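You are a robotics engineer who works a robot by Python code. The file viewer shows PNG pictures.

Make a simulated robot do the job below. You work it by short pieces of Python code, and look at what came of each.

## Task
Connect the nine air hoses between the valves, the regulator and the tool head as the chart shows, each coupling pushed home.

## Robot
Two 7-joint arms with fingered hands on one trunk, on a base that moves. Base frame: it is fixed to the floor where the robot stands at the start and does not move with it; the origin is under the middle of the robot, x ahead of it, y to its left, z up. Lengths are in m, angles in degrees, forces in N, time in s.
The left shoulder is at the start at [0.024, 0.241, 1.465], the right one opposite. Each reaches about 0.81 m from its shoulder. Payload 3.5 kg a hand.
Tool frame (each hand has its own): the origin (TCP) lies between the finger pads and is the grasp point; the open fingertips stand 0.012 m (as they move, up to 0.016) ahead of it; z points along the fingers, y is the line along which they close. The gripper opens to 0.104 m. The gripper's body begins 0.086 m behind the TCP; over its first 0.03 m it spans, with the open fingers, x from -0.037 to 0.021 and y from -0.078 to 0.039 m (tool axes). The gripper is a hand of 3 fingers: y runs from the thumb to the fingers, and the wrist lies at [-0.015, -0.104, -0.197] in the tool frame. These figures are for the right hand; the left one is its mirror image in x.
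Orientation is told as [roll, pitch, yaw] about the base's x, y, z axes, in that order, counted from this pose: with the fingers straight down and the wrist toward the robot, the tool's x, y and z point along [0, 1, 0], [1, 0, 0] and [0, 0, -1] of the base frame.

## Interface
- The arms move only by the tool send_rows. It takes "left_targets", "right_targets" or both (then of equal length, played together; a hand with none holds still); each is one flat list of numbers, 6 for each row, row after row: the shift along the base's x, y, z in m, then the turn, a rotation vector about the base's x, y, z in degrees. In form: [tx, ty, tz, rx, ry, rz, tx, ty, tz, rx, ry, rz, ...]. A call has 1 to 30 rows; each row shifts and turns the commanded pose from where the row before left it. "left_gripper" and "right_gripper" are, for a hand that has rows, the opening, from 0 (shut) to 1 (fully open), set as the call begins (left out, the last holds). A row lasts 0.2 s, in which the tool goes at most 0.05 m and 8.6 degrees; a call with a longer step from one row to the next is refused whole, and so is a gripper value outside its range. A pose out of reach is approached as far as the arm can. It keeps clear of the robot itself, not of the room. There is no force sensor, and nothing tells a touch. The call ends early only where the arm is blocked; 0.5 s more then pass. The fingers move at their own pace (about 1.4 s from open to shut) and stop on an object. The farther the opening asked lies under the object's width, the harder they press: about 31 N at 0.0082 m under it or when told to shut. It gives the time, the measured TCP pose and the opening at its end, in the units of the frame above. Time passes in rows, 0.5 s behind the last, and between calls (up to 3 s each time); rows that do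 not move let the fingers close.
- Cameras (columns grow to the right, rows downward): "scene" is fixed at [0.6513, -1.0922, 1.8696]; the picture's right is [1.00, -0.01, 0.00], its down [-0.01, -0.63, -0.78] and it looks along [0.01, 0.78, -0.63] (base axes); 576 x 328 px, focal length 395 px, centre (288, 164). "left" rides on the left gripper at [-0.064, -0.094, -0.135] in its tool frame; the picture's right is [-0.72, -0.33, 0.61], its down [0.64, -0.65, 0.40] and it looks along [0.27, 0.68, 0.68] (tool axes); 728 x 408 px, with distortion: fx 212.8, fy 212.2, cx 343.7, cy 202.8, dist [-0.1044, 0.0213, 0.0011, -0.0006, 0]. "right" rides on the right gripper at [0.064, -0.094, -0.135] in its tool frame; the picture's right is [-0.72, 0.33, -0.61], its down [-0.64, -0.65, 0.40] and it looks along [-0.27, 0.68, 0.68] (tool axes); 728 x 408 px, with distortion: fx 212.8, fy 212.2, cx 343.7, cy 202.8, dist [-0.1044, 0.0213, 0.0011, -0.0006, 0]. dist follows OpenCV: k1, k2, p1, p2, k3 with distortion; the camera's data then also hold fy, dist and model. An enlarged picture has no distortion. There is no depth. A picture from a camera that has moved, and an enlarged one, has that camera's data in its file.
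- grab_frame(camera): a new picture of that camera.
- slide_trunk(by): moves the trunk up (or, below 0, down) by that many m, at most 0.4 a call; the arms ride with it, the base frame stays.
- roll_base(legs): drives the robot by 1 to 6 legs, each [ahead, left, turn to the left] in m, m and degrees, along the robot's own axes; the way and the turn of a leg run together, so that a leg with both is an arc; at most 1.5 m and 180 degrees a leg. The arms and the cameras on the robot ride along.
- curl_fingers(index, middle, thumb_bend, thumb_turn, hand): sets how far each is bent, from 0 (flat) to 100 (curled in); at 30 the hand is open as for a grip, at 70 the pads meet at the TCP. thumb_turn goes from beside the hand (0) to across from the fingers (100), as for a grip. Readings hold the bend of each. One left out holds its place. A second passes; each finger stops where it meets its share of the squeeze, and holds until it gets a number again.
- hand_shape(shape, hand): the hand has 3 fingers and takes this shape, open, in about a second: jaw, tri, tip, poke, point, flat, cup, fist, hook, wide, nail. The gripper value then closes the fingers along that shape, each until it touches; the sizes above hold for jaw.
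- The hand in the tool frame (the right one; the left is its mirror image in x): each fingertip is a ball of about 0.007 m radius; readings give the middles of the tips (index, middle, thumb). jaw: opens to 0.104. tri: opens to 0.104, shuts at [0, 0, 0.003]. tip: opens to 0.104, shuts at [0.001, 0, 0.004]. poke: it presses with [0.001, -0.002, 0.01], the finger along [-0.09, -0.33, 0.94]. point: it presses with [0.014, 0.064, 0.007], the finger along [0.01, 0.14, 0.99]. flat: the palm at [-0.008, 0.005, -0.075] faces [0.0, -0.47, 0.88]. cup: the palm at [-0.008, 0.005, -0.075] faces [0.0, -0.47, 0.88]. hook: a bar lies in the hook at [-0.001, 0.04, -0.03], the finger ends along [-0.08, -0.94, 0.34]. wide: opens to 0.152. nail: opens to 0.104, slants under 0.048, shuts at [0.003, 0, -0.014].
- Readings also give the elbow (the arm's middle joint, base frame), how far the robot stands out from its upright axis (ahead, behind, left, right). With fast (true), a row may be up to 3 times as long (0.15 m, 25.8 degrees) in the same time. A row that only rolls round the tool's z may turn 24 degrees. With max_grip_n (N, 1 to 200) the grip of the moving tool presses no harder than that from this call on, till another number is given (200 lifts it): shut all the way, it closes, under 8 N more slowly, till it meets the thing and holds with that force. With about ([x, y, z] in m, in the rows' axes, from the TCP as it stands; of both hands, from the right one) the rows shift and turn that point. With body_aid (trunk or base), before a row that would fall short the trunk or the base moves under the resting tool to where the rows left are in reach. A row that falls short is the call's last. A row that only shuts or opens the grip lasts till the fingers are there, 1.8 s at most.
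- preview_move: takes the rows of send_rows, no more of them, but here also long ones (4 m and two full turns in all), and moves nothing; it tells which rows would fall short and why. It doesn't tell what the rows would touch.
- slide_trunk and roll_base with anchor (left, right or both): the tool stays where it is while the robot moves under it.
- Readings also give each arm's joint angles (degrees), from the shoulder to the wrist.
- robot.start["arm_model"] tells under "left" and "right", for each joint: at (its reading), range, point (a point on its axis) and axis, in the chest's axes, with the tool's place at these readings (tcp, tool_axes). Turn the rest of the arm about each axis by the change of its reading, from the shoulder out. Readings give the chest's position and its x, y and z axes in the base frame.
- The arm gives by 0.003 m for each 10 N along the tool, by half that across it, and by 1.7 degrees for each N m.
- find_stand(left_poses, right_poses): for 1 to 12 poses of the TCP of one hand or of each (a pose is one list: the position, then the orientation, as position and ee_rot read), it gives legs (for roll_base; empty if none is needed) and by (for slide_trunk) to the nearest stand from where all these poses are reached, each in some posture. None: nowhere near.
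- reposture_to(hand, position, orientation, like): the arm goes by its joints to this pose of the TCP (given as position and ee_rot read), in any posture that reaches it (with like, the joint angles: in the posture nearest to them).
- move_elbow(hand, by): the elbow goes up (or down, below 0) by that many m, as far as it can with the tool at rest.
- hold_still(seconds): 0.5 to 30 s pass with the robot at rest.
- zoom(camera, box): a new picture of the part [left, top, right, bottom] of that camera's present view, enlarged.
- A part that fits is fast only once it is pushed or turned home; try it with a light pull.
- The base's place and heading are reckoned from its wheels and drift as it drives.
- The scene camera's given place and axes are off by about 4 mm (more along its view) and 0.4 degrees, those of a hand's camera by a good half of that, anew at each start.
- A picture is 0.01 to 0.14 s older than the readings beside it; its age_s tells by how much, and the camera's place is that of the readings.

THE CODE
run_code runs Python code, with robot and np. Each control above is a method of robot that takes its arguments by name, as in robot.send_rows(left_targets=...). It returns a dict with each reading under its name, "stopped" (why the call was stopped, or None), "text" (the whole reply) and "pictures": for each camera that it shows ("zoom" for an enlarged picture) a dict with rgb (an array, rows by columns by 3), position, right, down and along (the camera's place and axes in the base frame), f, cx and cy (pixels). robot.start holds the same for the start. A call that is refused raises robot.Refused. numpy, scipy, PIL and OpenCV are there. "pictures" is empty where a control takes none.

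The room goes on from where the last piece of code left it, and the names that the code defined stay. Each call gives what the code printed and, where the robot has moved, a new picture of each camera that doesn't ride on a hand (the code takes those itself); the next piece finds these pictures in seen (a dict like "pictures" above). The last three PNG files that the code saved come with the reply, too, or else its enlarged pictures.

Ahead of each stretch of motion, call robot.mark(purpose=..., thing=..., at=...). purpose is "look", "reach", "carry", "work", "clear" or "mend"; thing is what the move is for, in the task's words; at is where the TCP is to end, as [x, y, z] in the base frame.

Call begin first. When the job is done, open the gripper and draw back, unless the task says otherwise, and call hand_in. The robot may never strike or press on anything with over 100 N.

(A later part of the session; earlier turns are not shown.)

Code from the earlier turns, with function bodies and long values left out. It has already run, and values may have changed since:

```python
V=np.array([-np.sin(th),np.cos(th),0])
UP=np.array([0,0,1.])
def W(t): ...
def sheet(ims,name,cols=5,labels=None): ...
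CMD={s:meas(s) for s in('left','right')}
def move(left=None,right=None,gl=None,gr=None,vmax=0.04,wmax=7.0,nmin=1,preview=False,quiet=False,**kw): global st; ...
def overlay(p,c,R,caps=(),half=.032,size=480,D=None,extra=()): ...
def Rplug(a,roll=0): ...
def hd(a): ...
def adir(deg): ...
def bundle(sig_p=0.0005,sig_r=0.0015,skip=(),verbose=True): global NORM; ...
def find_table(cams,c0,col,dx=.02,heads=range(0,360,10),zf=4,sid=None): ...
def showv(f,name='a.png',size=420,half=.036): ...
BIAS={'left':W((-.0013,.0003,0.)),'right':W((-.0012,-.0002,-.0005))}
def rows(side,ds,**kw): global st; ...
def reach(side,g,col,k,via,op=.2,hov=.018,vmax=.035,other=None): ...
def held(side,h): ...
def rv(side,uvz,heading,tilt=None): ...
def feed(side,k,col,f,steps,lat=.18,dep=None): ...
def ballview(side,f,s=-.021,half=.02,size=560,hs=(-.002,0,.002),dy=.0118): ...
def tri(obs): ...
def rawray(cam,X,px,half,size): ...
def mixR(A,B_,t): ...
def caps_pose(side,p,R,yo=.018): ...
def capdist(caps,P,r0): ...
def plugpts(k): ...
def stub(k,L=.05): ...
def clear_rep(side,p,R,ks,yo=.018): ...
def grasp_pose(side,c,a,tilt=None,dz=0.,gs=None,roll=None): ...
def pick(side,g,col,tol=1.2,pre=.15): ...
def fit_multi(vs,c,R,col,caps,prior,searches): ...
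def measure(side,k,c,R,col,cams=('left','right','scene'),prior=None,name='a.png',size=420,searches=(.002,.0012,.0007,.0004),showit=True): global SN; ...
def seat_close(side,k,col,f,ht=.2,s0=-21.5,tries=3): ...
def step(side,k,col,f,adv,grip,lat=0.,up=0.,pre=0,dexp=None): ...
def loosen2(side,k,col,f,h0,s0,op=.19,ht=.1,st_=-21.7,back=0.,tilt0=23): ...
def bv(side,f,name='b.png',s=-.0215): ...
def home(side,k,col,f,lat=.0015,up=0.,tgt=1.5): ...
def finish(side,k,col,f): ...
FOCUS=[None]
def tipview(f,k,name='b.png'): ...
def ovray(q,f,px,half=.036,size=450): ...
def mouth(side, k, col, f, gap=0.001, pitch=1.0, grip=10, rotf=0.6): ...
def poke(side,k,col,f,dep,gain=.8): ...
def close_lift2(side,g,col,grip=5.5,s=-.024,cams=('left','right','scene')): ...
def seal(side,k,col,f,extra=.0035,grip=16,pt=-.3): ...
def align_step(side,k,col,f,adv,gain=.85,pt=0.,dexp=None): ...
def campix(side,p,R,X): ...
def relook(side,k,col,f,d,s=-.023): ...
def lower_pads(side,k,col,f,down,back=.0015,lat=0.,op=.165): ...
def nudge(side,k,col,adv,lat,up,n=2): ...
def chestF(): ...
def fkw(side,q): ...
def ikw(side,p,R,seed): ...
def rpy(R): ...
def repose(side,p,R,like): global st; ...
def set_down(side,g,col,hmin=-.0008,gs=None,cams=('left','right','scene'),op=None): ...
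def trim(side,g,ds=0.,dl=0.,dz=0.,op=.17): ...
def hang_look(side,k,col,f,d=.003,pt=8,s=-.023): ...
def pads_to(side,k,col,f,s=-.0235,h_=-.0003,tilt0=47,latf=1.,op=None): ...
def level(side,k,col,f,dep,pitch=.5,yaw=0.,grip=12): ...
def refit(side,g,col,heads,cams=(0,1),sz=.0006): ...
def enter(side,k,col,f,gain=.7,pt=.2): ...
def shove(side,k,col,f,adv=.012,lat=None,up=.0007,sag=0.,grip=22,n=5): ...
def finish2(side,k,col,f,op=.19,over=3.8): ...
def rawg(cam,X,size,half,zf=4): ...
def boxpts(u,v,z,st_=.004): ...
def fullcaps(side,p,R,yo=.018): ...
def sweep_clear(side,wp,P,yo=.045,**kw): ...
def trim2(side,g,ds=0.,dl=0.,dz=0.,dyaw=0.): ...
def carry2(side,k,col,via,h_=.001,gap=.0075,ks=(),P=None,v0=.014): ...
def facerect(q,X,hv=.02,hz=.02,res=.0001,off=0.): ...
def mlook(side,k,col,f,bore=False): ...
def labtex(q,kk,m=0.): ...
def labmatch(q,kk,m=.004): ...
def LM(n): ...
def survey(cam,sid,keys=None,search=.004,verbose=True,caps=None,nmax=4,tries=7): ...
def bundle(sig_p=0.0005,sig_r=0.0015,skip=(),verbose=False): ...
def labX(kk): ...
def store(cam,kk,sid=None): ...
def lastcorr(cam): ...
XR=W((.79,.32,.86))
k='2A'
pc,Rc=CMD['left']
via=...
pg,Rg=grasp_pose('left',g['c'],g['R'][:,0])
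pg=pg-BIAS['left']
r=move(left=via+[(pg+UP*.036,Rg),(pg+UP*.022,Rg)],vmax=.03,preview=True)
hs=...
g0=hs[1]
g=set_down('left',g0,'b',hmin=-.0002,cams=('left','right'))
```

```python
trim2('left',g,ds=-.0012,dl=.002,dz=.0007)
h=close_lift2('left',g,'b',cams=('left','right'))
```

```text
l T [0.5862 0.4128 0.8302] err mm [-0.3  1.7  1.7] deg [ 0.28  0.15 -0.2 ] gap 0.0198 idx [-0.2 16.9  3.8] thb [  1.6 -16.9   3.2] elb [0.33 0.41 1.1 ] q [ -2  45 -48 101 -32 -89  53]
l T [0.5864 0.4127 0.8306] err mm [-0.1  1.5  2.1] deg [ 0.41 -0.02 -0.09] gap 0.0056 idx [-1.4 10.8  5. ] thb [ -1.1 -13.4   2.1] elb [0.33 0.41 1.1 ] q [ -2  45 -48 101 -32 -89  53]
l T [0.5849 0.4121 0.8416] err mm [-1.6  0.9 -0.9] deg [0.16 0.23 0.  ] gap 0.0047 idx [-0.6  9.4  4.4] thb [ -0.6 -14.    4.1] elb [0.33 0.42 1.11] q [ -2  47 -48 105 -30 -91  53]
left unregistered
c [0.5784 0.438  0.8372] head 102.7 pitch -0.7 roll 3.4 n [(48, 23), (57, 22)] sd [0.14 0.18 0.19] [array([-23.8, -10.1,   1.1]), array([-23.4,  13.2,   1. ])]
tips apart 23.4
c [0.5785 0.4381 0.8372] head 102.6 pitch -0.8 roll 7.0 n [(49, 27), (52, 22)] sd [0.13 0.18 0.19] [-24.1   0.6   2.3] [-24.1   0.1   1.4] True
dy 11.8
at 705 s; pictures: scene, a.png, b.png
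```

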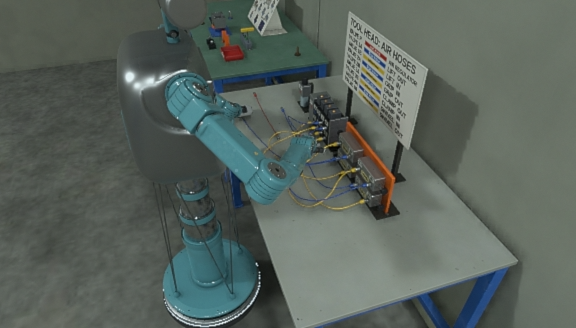

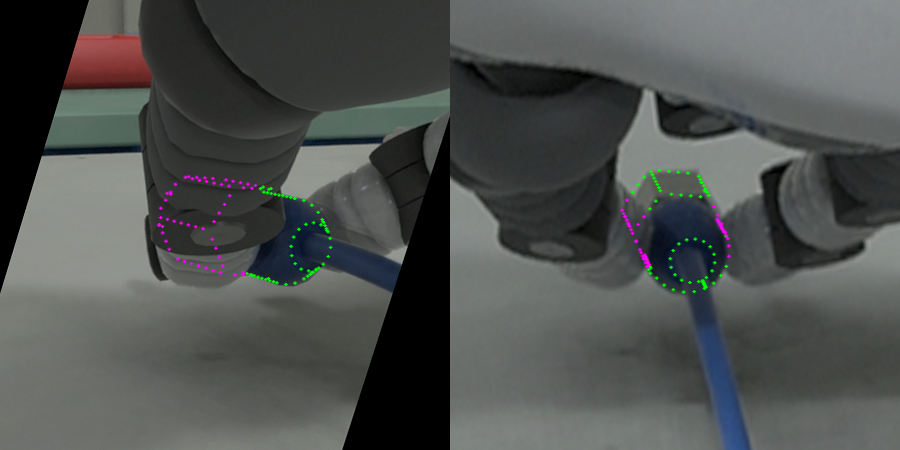

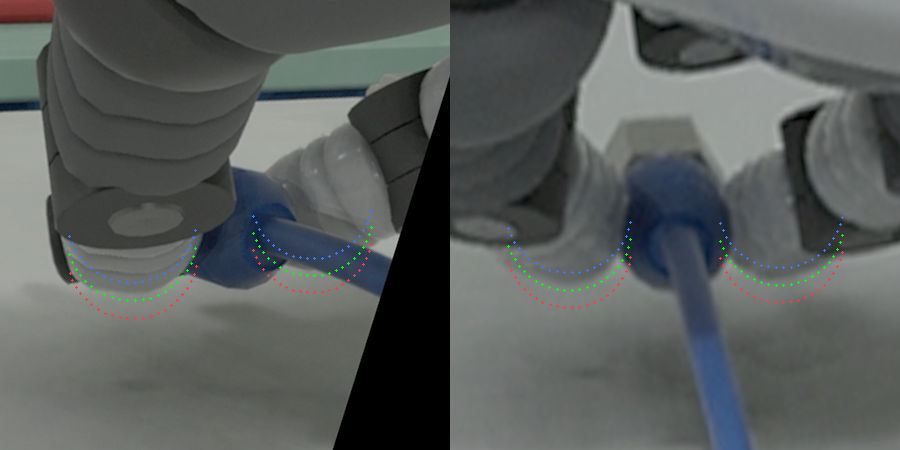

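```python
via=[rv('left',(.595,.39,.885),92),rv('left',(.64,.31,.945),58),rv('left',(.71,.215,.975),20),rv('left',(.79,.168,.945),0)]
f=carry2('left',k,'b',via,gap=.0085,ks=('3A','2B','1B'),v0=.016)
```

```text
3A plug ((77.1), 3) hose ((49.5), 3) 2B plug ((98.9), 3) hose ((84.0), 3) 1B plug ((101.8), 0) hose ((87.2), 0) face 98
3A plug ((29.4), 3) hose ((16.7), 4) 2B plug ((51.1), 0) hose ((50.1), 0) 1B plug ((58.4), 0) hose ((58.0), 0) face 50
3A plug ((22.1), 3) hose ((14.5), 4) 2B plug ((44.6), 0) hose ((47.1), 0) 1B plug ((52.6), 0) hose ((55.4), 0) face 38
30 rows; every row is in reach
left fingertips at the last pose, as now bent (base frame): [[0.768, 0.396, 0.913], [0.724, 0.397, 0.956], [0.761, 0.419, 0.915]]
0.017 4.2
l T [0.8474 0.1608 0.9169] err mm [-2.   0.9 -0.6] deg [-0.3  -0.1   0.13] gap 0.0038 idx [-0.6  9.4  4.4] thb [  0.5 -13.4   2.9] elb [0.51 0.41 1.19] q [ 55  48 -89  85   6   0  -7]
2A: tip gap 7.3 lateral 2.11 up -2.13 (sd 0.37 0.14) yaw 1.8 pitch 2.0 n [(49, 20), (68, 31), (68, 34)]
[-24.8  -0.3   4.3] [-25.1  -0.9   4.5]
nail offset (x,z) 0.8 1.8 score 453 -> pad s -23.7 h 3.5
tips apart 22.9
True
dy 11.8
at 711 s; pictures: scene, a.png, b.png
```

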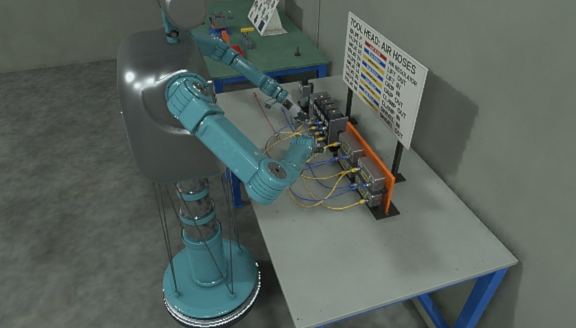

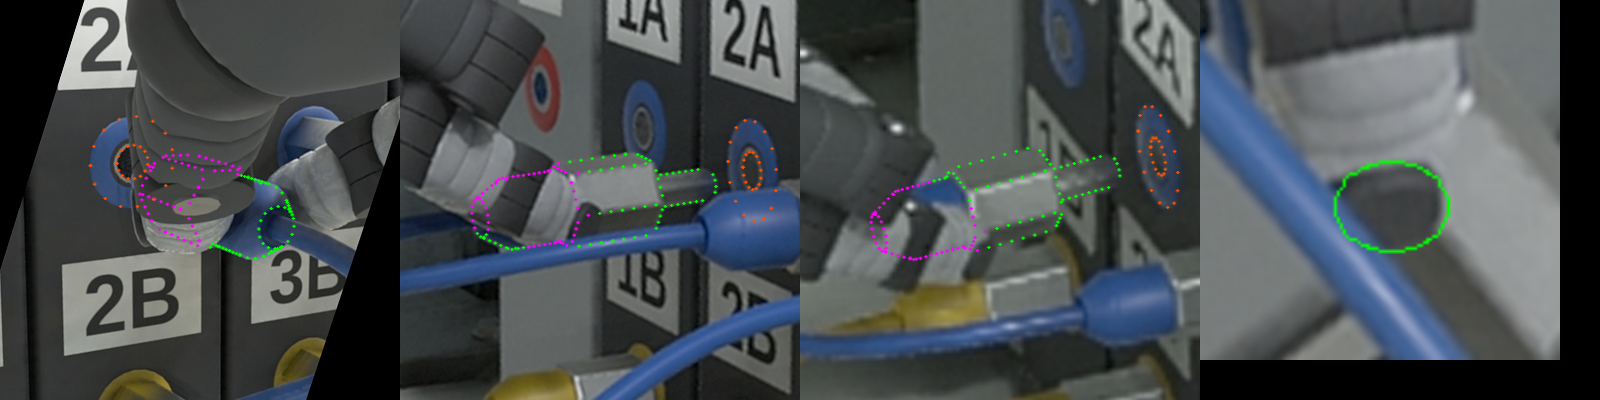

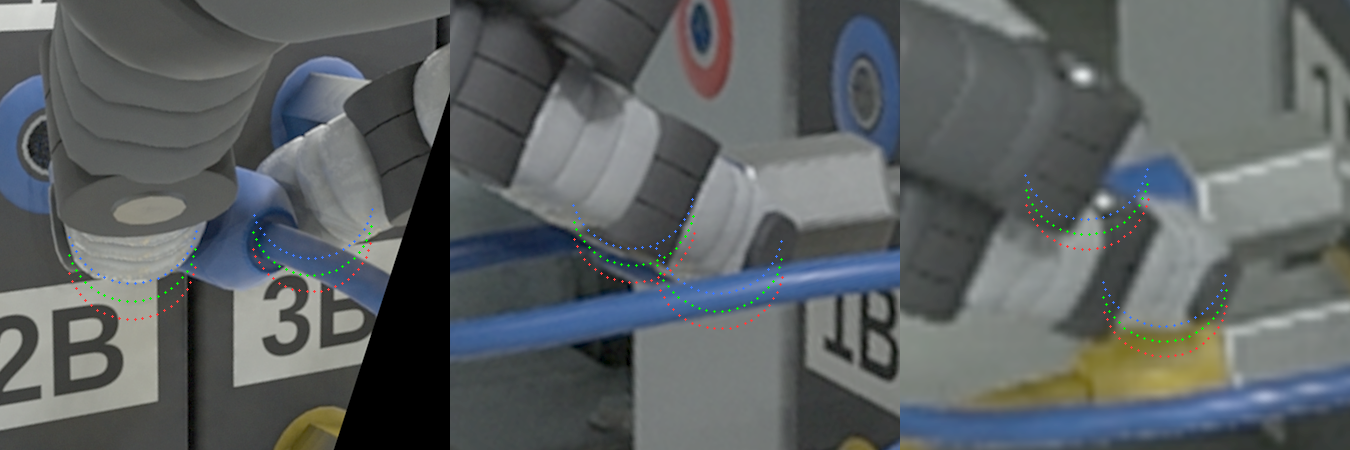

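```python
f=mouth('left',k,'b',f,gap=.001,pitch=0.2,grip=8); print(held('left',None))
```

```text
l T [0.8528 0.1605 0.9194] err mm [-3.   1.9 -1.5] deg [0.03 0.07 0.11] gap 0.0045 idx [-0.6  9.4  4.4] thb [  0.5 -13.4   2.9] elb [0.53 0.41 1.21] q [ 61  47 -96  84   8   2  -4]
2A: tip gap 2.3 lateral 0.62 up 0.47 (sd 0.31 0.13) yaw -0.0 pitch 0.4 n [(44, 15), (68, 51), (66, 34)]
[-24.7  -0.9   2.4] [-23.7  -2.    4.1]
nail offset (x,z) 0.8 1.0 score 426 -> pad s -23.8 h 2.6
dy 11.8
tips apart 22.9
True
at 712 s; pictures: scene, a.png, b.png
```

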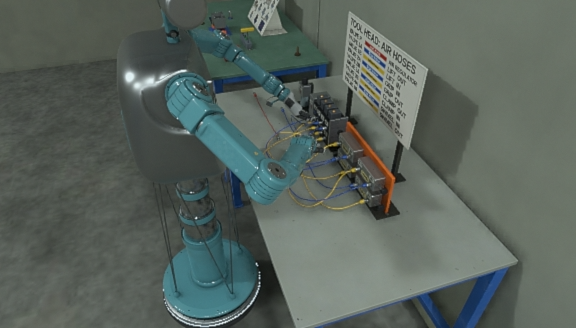

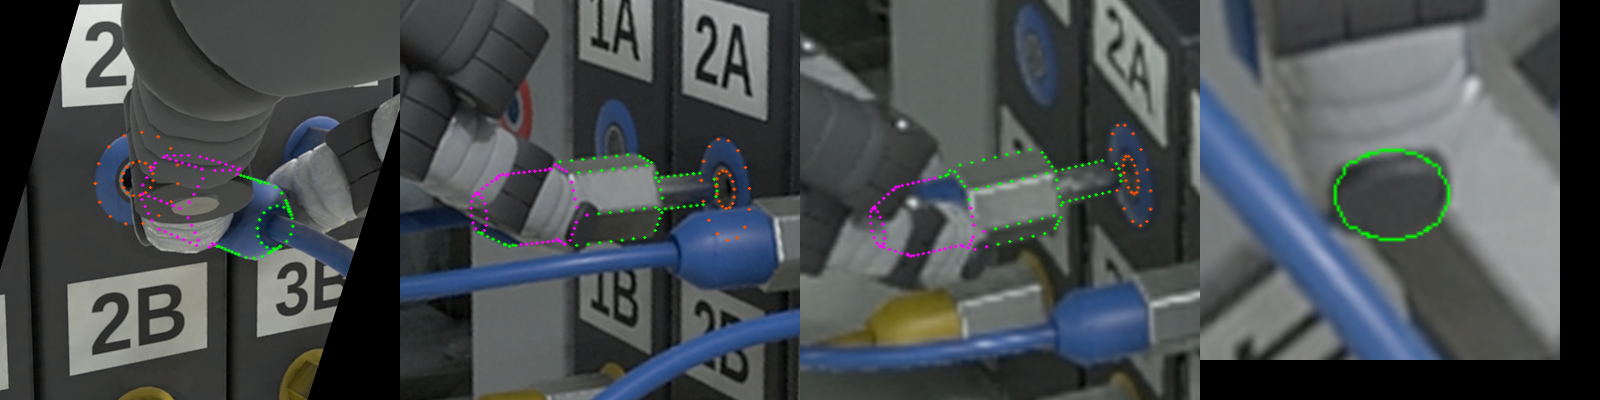

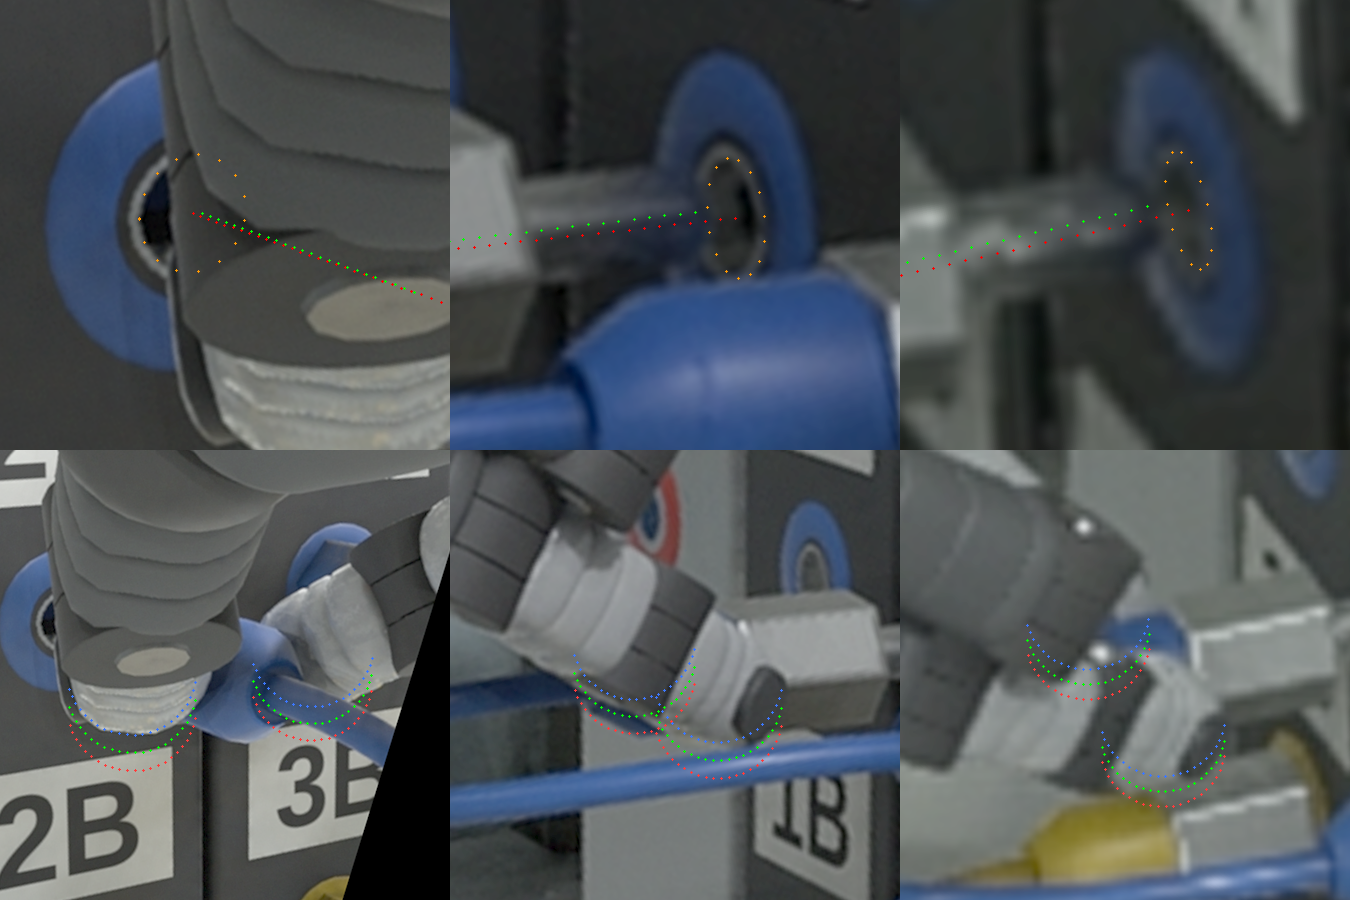

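```python
f=poke('left',k,'b',f,.0014,gain=.4)
```

```text
l T [0.858  0.1596 0.9193] err mm [-1.6  1.3 -1.4] deg [0.03 0.07 0.11] gap 0.0045 idx [-0.6  9.4  4.4] thb [  0.5 -13.4   2.9] elb [0.53 0.41 1.21] q [ 62  46 -97  83   8   2  -4]
2A: tip gap -1.7 lateral 0.65 up -0.80 (sd 0.32 0.15) yaw 2.2 pitch -1.9 n [(50, 20), (68, 30), (64, 37)]
[-23.6  -0.1   1.2] [-24.3  -0.8   3.7]
nail offset (x,z) 0.6 0.2 score 422 -> pad s -24.2 h 2.6
dy 11.8
tips apart 22.9
True
at 713 s; pictures: scene, a.png, b.png
```

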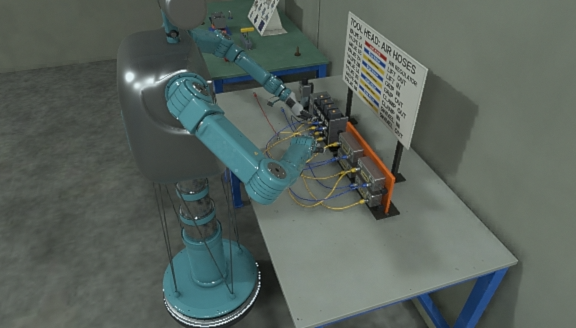

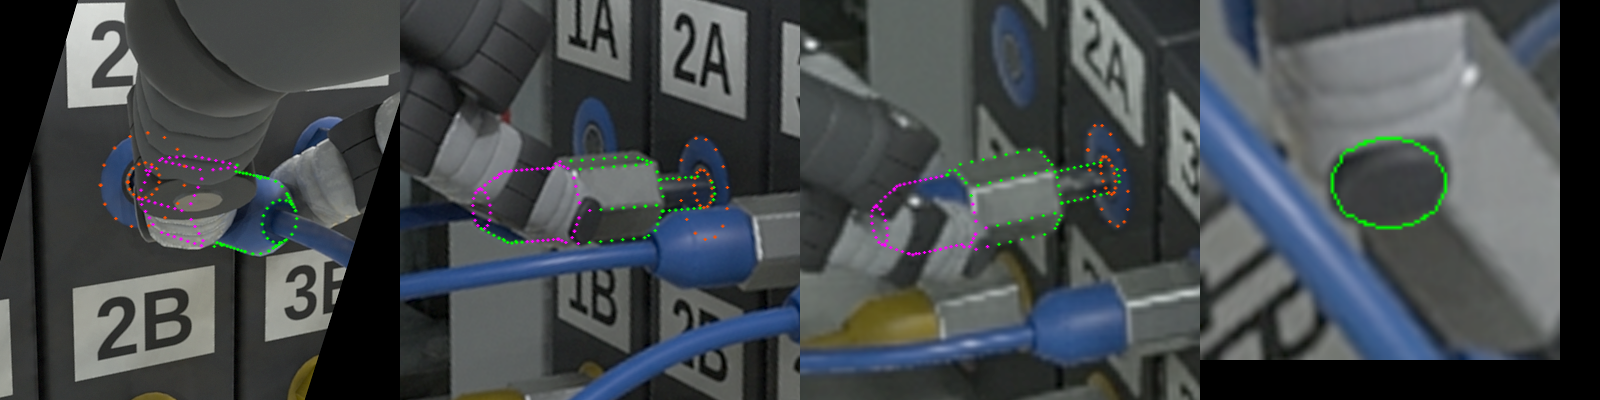

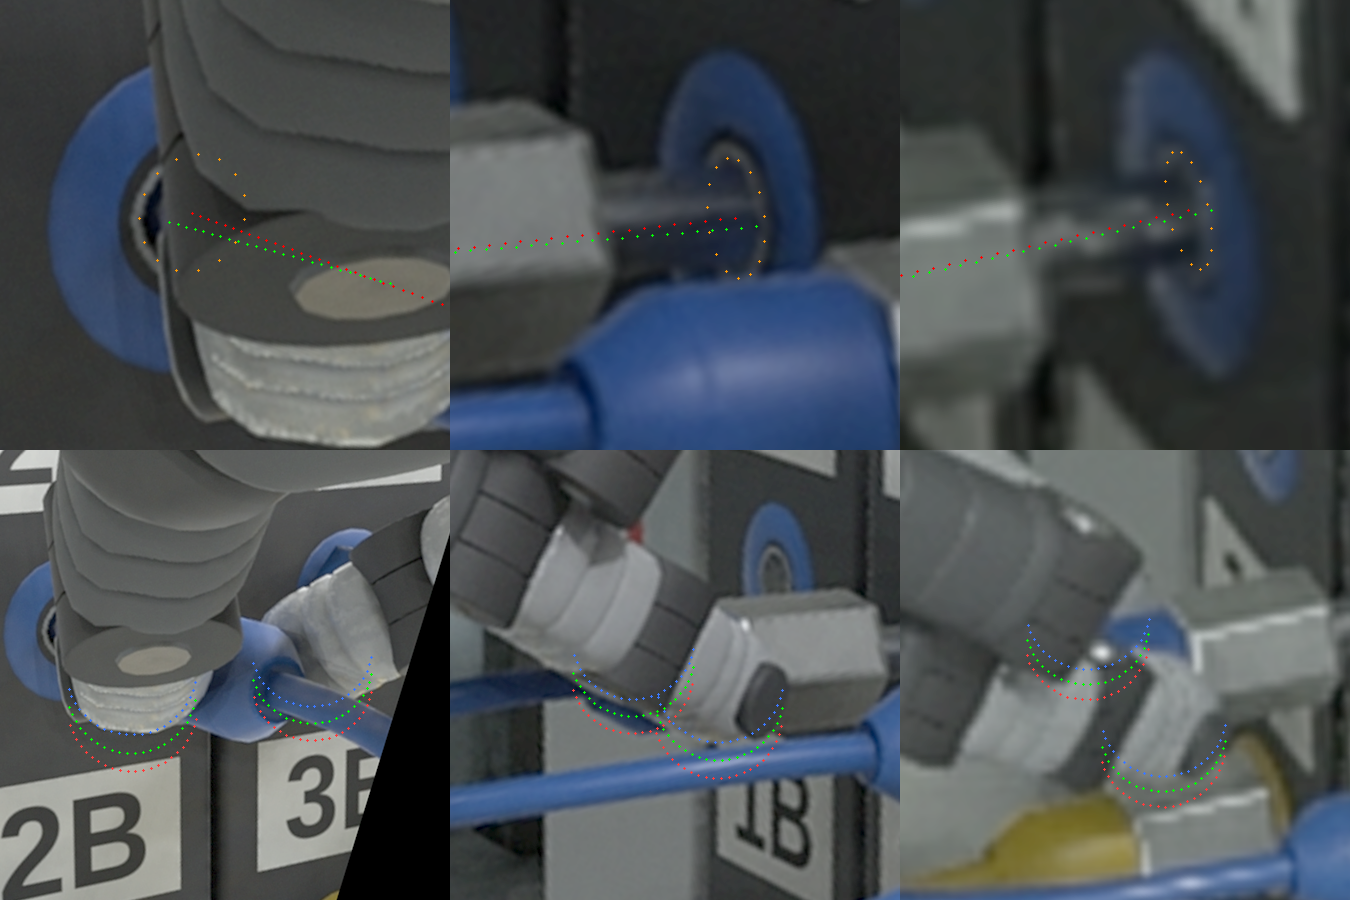

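```python
rows('left',[np.zeros(3),NORM*.0016+V*.0002,NORM*.0016+V*.0002],left_gripper=0.,max_grip_n=12)
f=relook('left',k,'b',dict(R=Rplug(NORM,np.arctan2(f['R'][2,1],f['R'][2,2]))),.004)
```

```text
l T [0.8595 0.1602 0.92  ] err mm [-3.3  1.5 -0.7] deg [0.03 0.17 0.11] gap 0.0058 idx [-0.6  9.4  4.4] thb [  0.5 -13.4   2.9] elb [0.53 0.41 1.21] q [ 62  46 -97  82   9   2  -4]
2A: tip gap -3.3 lateral 0.03 up 0.12 (sd 0.18 0.10) yaw -0.2 pitch -0.9 n [(51, 19), (67, 39), (62, 35)]
[-23.9  -1.3   2.3] [-22.6  -1.4   3.4]
nail offset (x,z) 1.0 1.2 score 411 -> pad s -22.5 h 2.7
dy 11.8
tips apart 22.9
depth 3.3 True
at 714 s; pictures: scene, a.png, b.png
```

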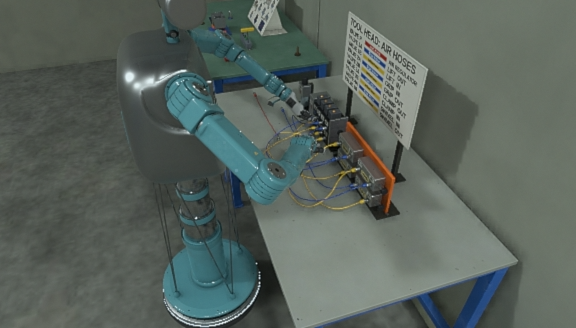

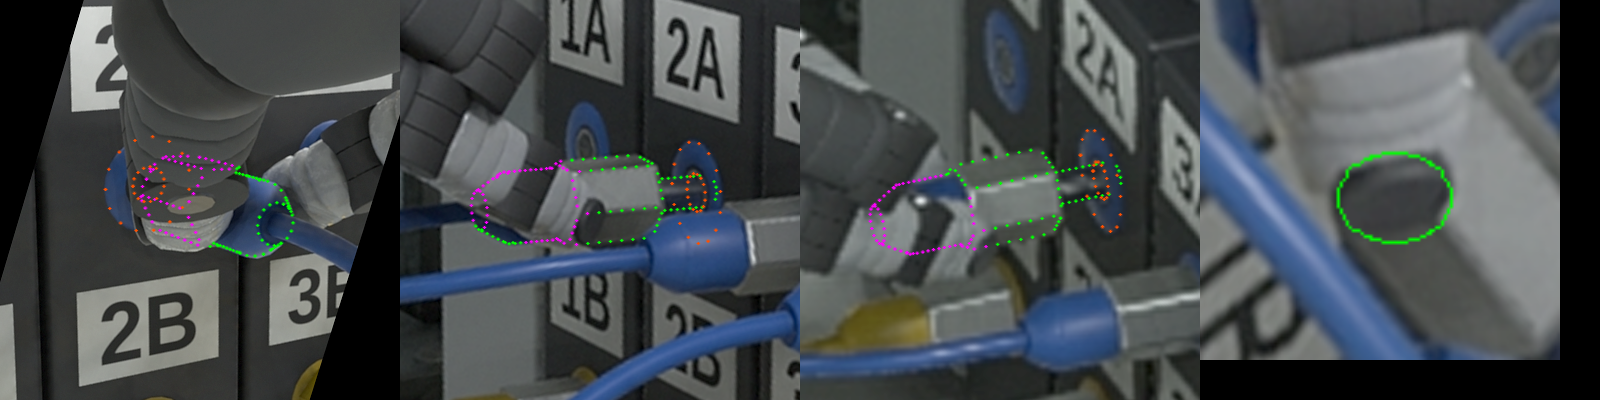

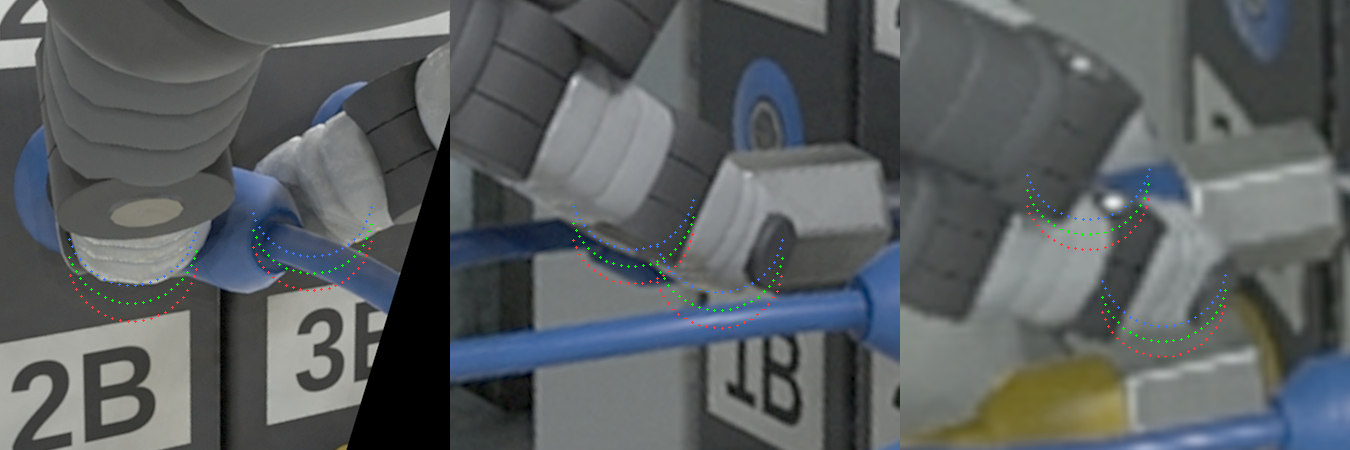

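```python
rows('left',[np.zeros(3),NORM*.0024+V*.0002-UP*.0003],left_gripper=0.,max_grip_n=15)
f=relook('left',k,'b',f,.005)
```

```text
l T [0.8608 0.1598 0.9197] err mm [-4.4  0.9 -0.7] deg [0.03 0.17 0.01] gap 0.0045 idx [-0.6  9.4  4.4] thb [  0.6 -10.1   3.3] elb [0.53 0.4  1.21] q [ 62  45 -98  81   9   3  -3]
2A: tip gap -4.5 lateral 0.03 up 0.16 (sd 0.16 0.11) yaw 0.8 pitch -0.1 n [(44, 20), (70, 29), (64, 31)]
[-23.6  -0.9   2.4] [-21.3  -0.6   3.6]
nail offset (x,z) 1.2 1.0 score 405 -> pad s -22.7 h 3.2
dy 11.8
tips apart 19.6
depth 4.5 True
at 715 s; pictures: scene, a.png, b.png
```

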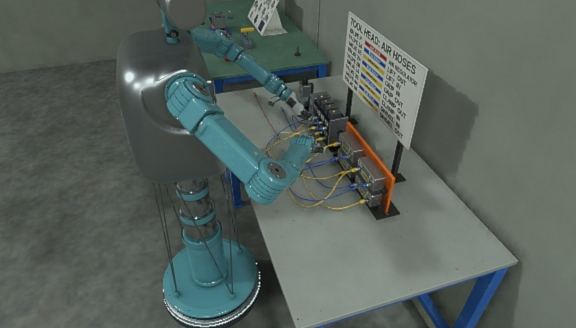

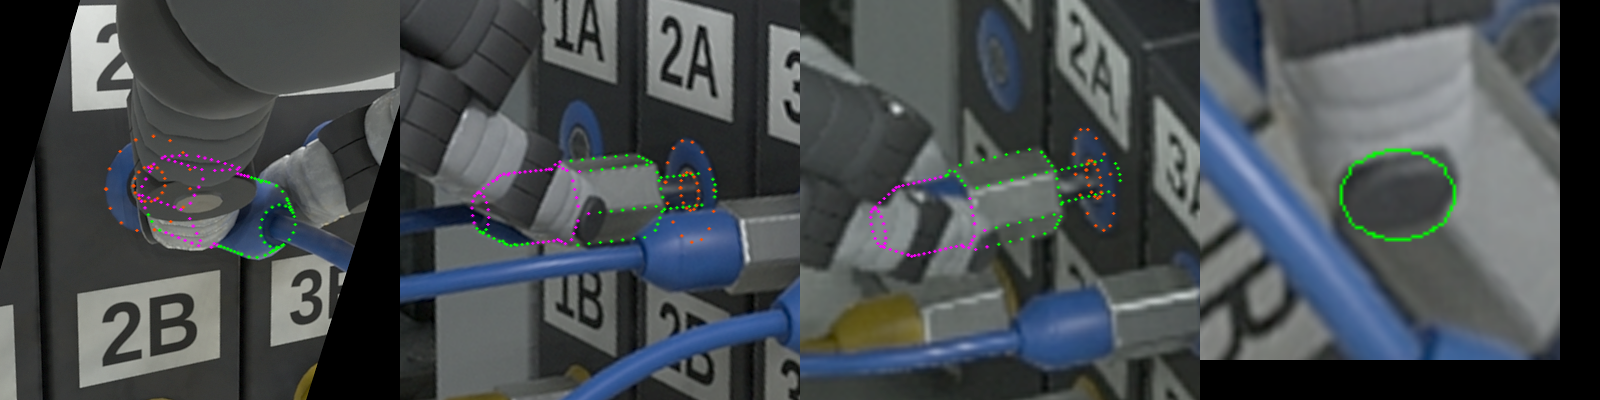

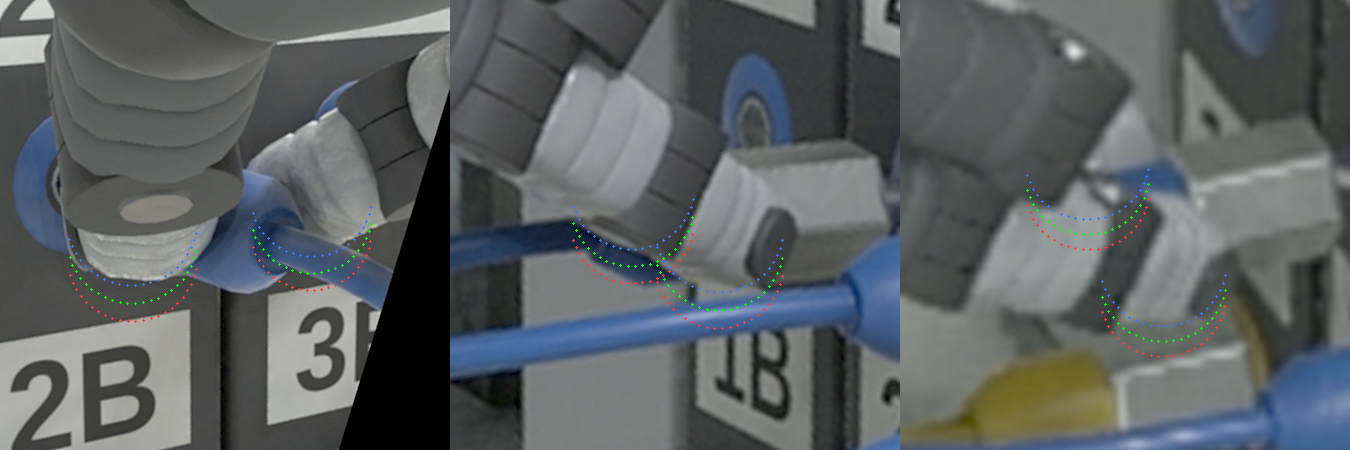

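```python
f=lower_pads('left',k,'b',f,.0045,back=.0015,op=.18)
```

```text
l T [0.8607 0.1601 0.9198] err mm [-2.9  1.2 -0.6] deg [0.03 0.17 0.01] gap 0.0045 idx [-0.6  9.4  4.4] thb [  0.6 -10.1   3.3] elb [0.53 0.41 1.21] q [ 62  45 -98  81   9   3  -3]
l T [0.8621 0.1598 0.9166] err mm [-1.6  0.9  0.7] deg [0.03 0.07 0.11] gap 0.02 idx [ 0.  17.3  4. ] thb [  0.  -16.9   3.2] elb [0.53 0.4  1.2 ] q [ 62  45 -97  80   8   3  -4]
2A: tip gap -4.6 lateral -0.10 up 0.10 (sd 0.17 0.12) yaw -2.1 pitch 3.2 n [(53, 23), (63, 19), (62, 31)]
[-22.2  -2.6   1.8] [-22.8  -2.3   1.3]
nail offset (x,z) 3.6 0.2 score 410 -> pad s -19.3 h 4.5
dy 17.3
tips apart 34.2
depth 4.6 False
at 717 s; pictures: scene, a.png, b.png
```

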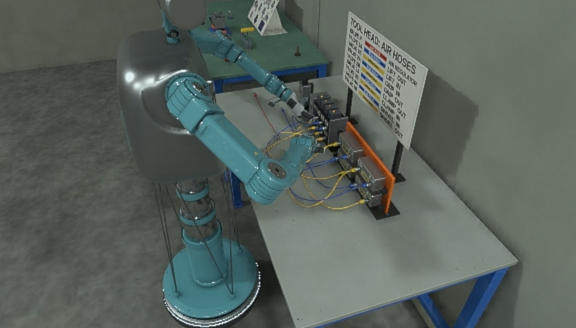

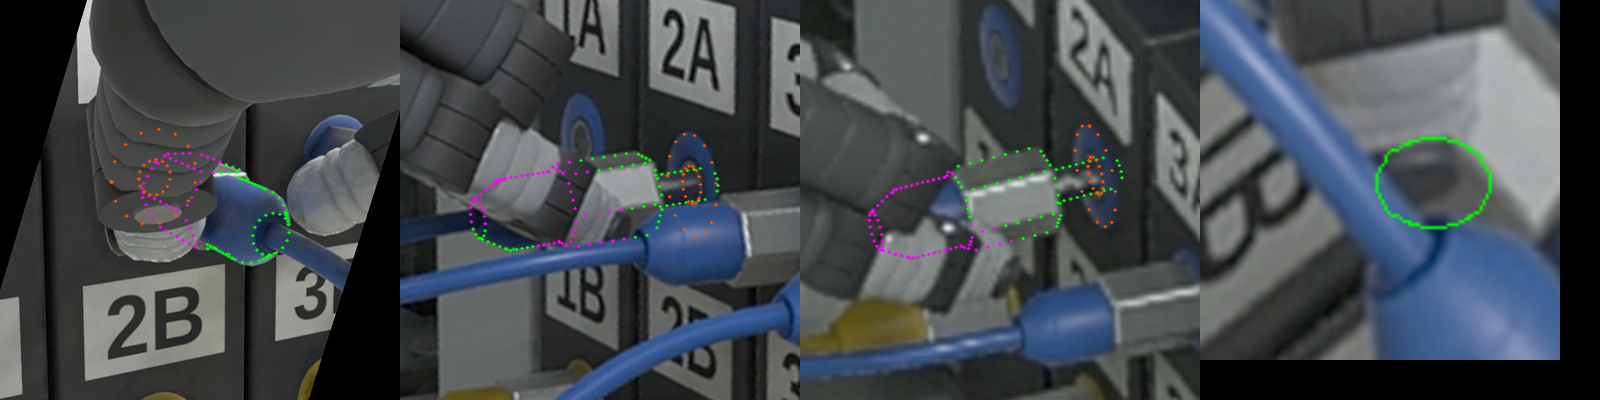

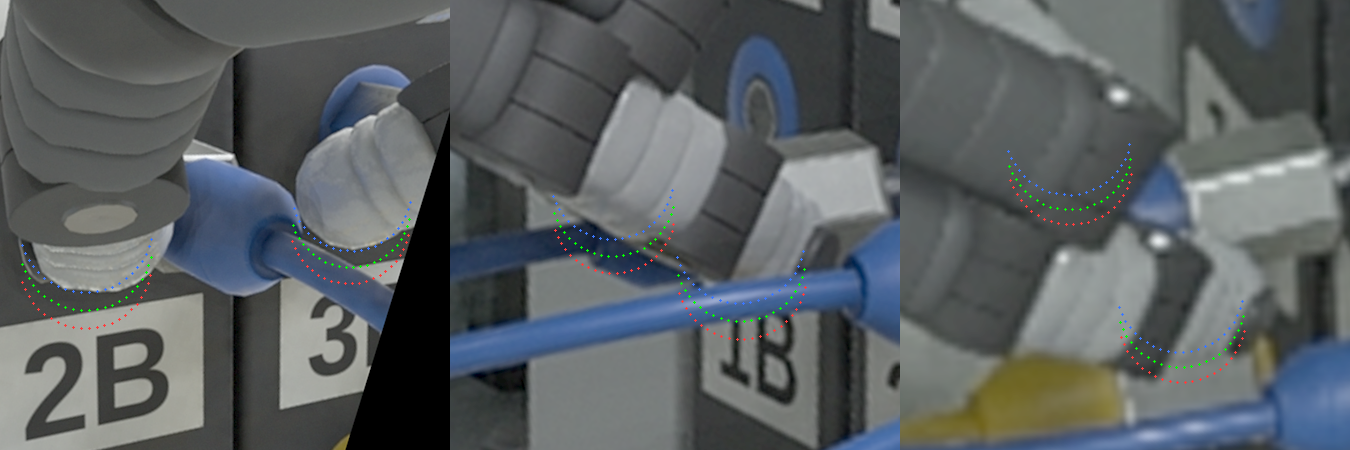

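```python
rows('left',[-UP*.0018-NORM*.0014+V*.0009])
f=hang_look('left',k,'b',f,.0046,3.2)
```

```text
l T [0.8622 0.1604 0.9126] err mm [-0.1  0.6 -1.5] deg [0.13 0.06 0.11] gap 0.0198 idx [ 0.  17.3  4. ] thb [  0.  -16.9   3.2] elb [0.53 0.4  1.2 ] q [ 61  45 -97  80   8   3  -4]
2A: tip gap -4.4 lateral -0.07 up 0.39 (sd 0.31 0.14) yaw -2.0 pitch 3.8 n [(52, 28), (51, 21), (66, 38)]
[-22.1  -1.5  -2.5] [-24.1  -1.4  -0.4]
nail offset (x,z) 0.6 4.4 score 371 -> pad s -18.2 h -4.6
dy 17.3
at 718 s; pictures: scene, a.png, b.png
```

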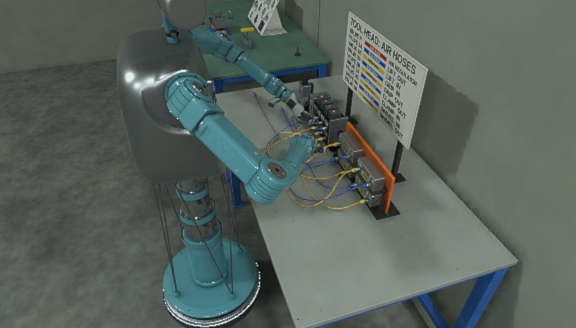

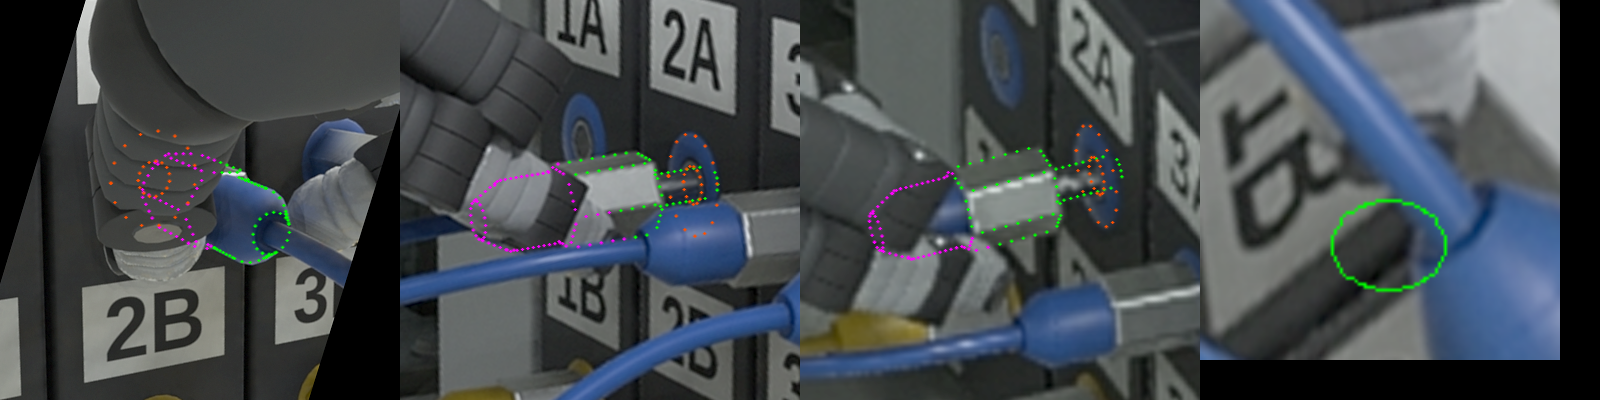

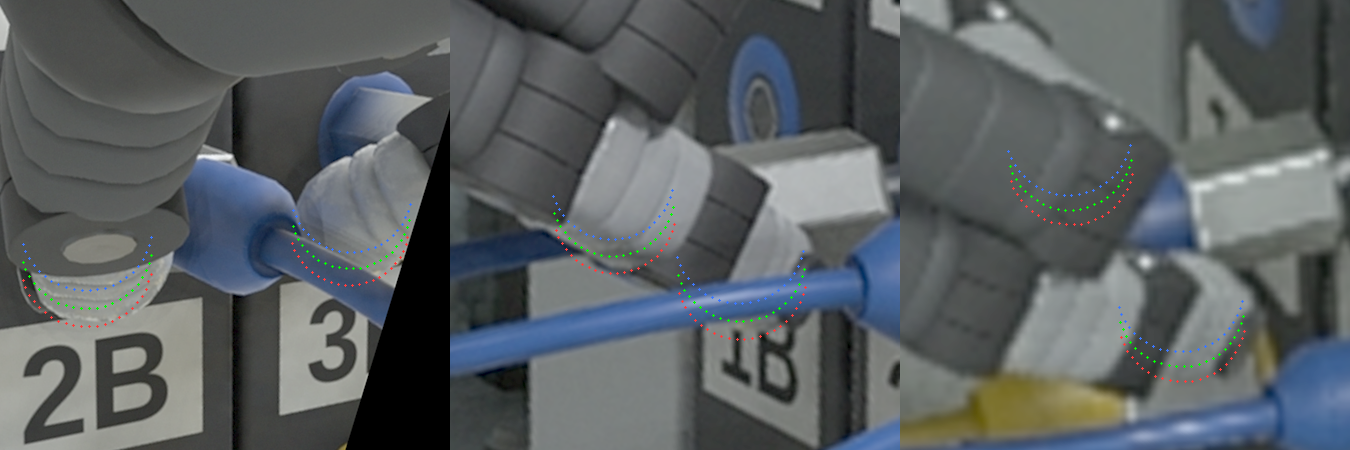

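```python
rows('left',[UP*.0007]+[np.zeros(3)]*3,left_gripper=0.,max_grip_n=7)
f=hang_look('left',k,'b',f,.0044,3.2); print(held('left',None))
```

```text
l T [0.8614 0.1605 0.9149] err mm [-0.9  0.7  0.1] deg [0.03 0.07 0.11] gap 0.0113 idx [-1.7 10.3  3.9] thb [  0.2 -12.5   1.9] elb [0.53 0.4  1.2 ] q [ 61  45 -97  80   8   3  -4]
2A: tip gap -4.2 lateral -0.63 up 0.26 (sd 0.34 0.17) yaw -0.4 pitch 4.1 n [(41, 21), (63, 24), (68, 32)]
[-22.1  -0.3   1.3] [-23.9   0.2   0.7]
nail offset (x,z) 3.0 1.0 score 303 -> pad s -20.2 h 2.2
dy 11.8
tips apart 23.0
True
at 720 s; pictures: scene, a.png, b.png
```

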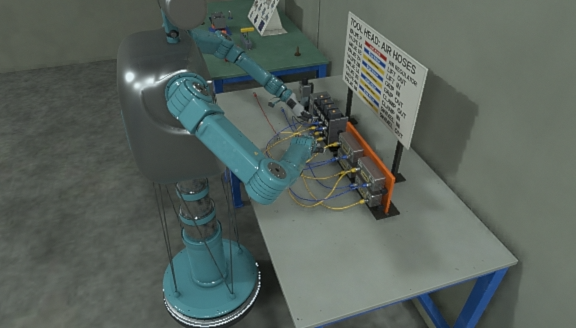

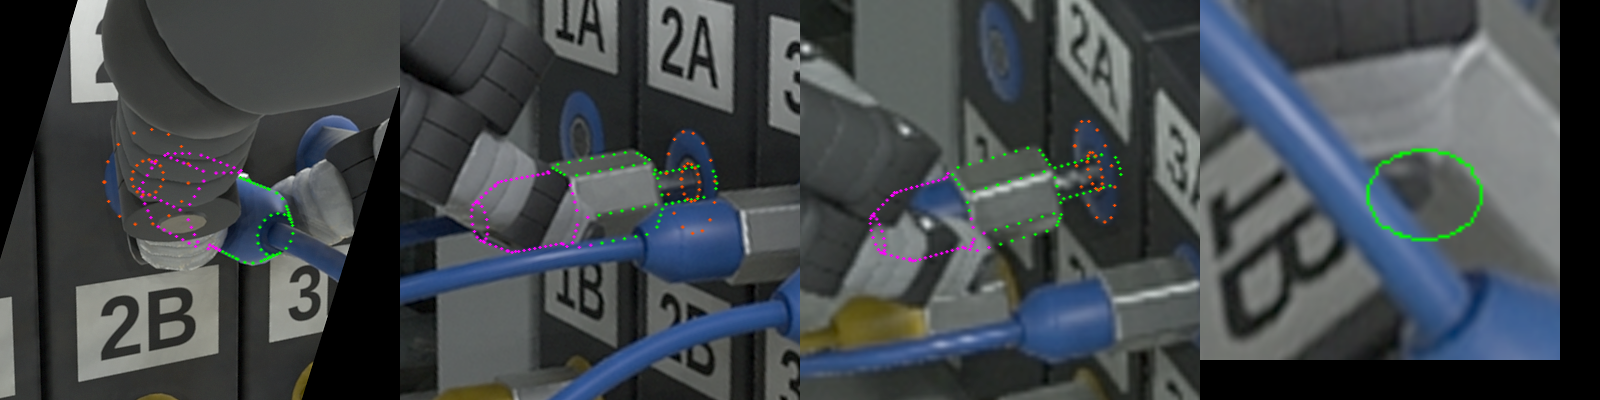

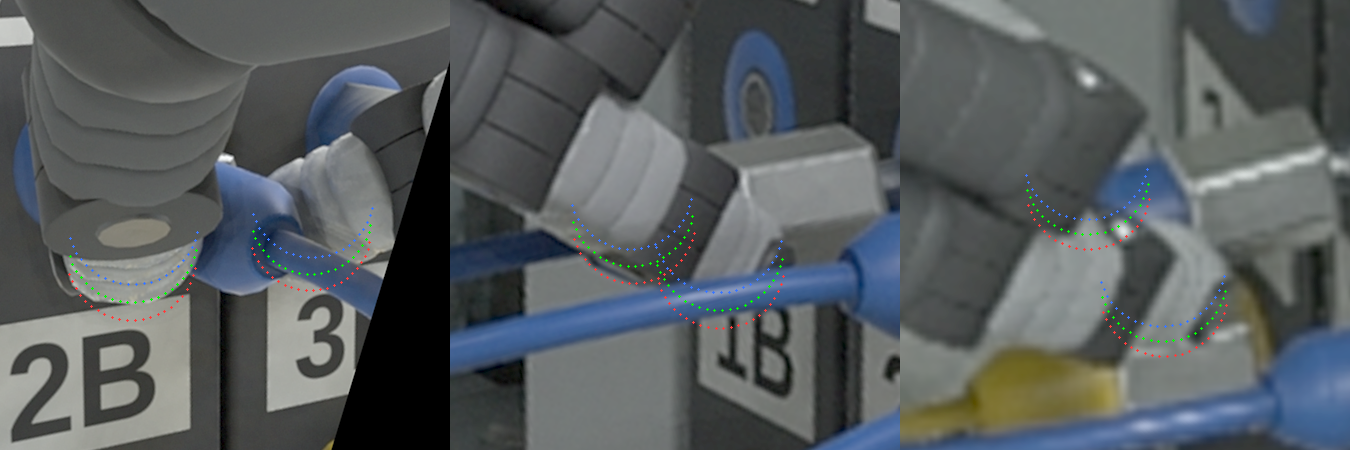

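```python
d=(NORM*.0075+V*.0006+UP*.0006)/3
rows('left',[NORM*.0005+UP*.001,NORM*.0005+UP*.0013,d,d,d],left_gripper=0.,max_grip_n=21)
f=relook('left',k,'b',f,.009)
```

```text
l T [0.8657 0.1603 0.9165] err mm [-5.1 -0.1 -1.2] deg [-0.07  0.27  0.01] gap 0.0086 idx [-0.8 10.4  4.3] thb [ -0.8 -12.    2.2] elb [0.53 0.4  1.21] q [ 63  44 -98  79   9   4  -3]
2A: tip gap -8.9 lateral 0.48 up 0.49 (sd 0.21 0.13) yaw 3.3 pitch 2.1 n [(39, 17), (61, 16), (66, 26)]
[-23.3   1.2  -0.6] [-19.9   1.9   1.9]
nail offset (x,z) 1.0 0.2 score 356 -> pad s -23.7 h 1.4
dy 11.8
tips apart 22.5
depth 8.9 True
at 721 s; pictures: scene, a.png, b.png
```

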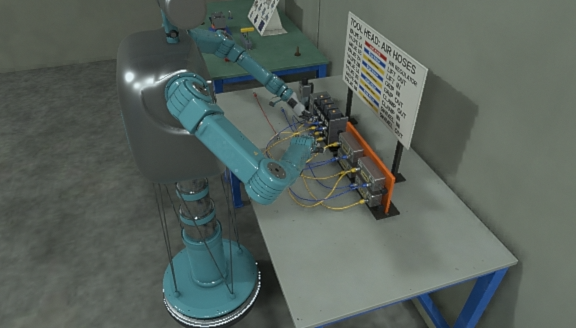

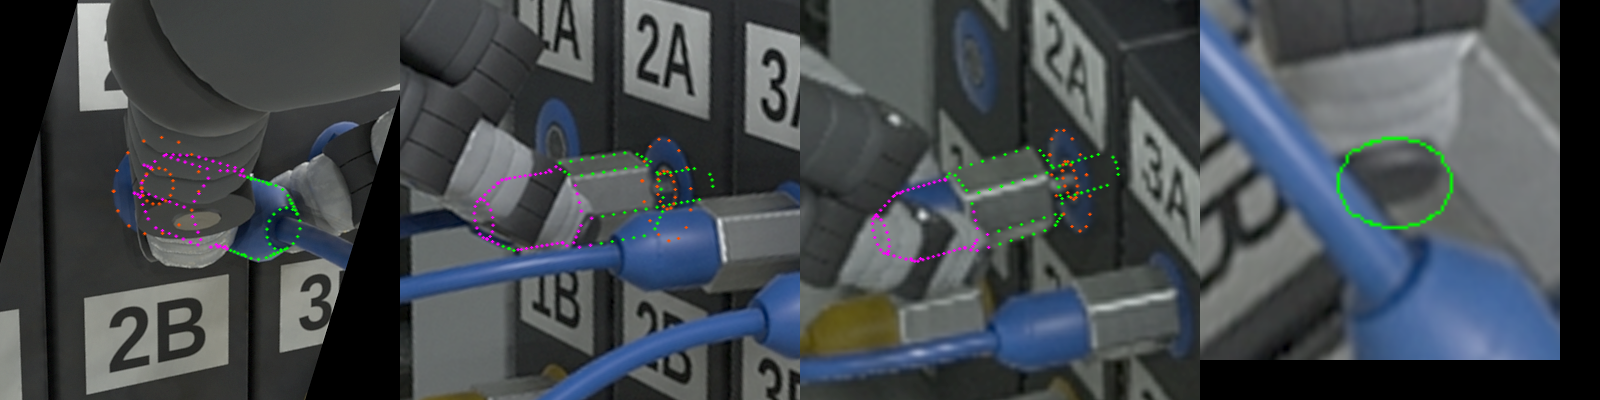

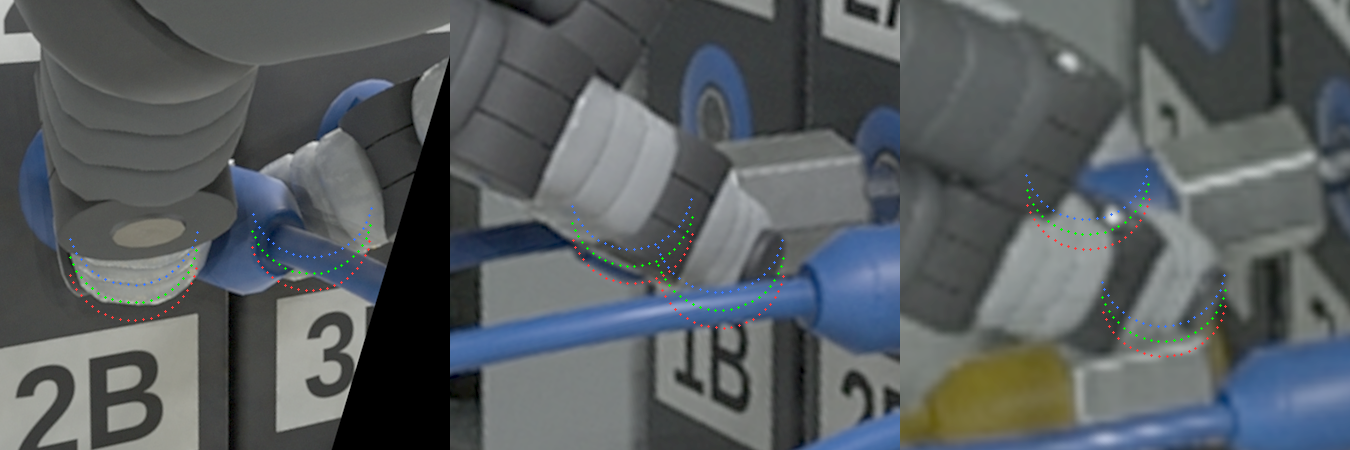

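```python
f=relook('left',k,'b',f,.0072)
```

```text
2A: tip gap -7.5 lateral 0.04 up 0.33 (sd 0.21 0.15) yaw 1.1 pitch 1.3 n [(39, 15), (55, 19), (60, 23)]
[-21.9   0.2  -1. ] [-18.6   1.    1.5]
nail offset (x,z) 1.0 0.2 score 350 -> pad s -21.6 h 1.0
dy 11.8
tips apart 22.5
depth 7.5 True
at 721 s; pictures: a.png, b.png
```

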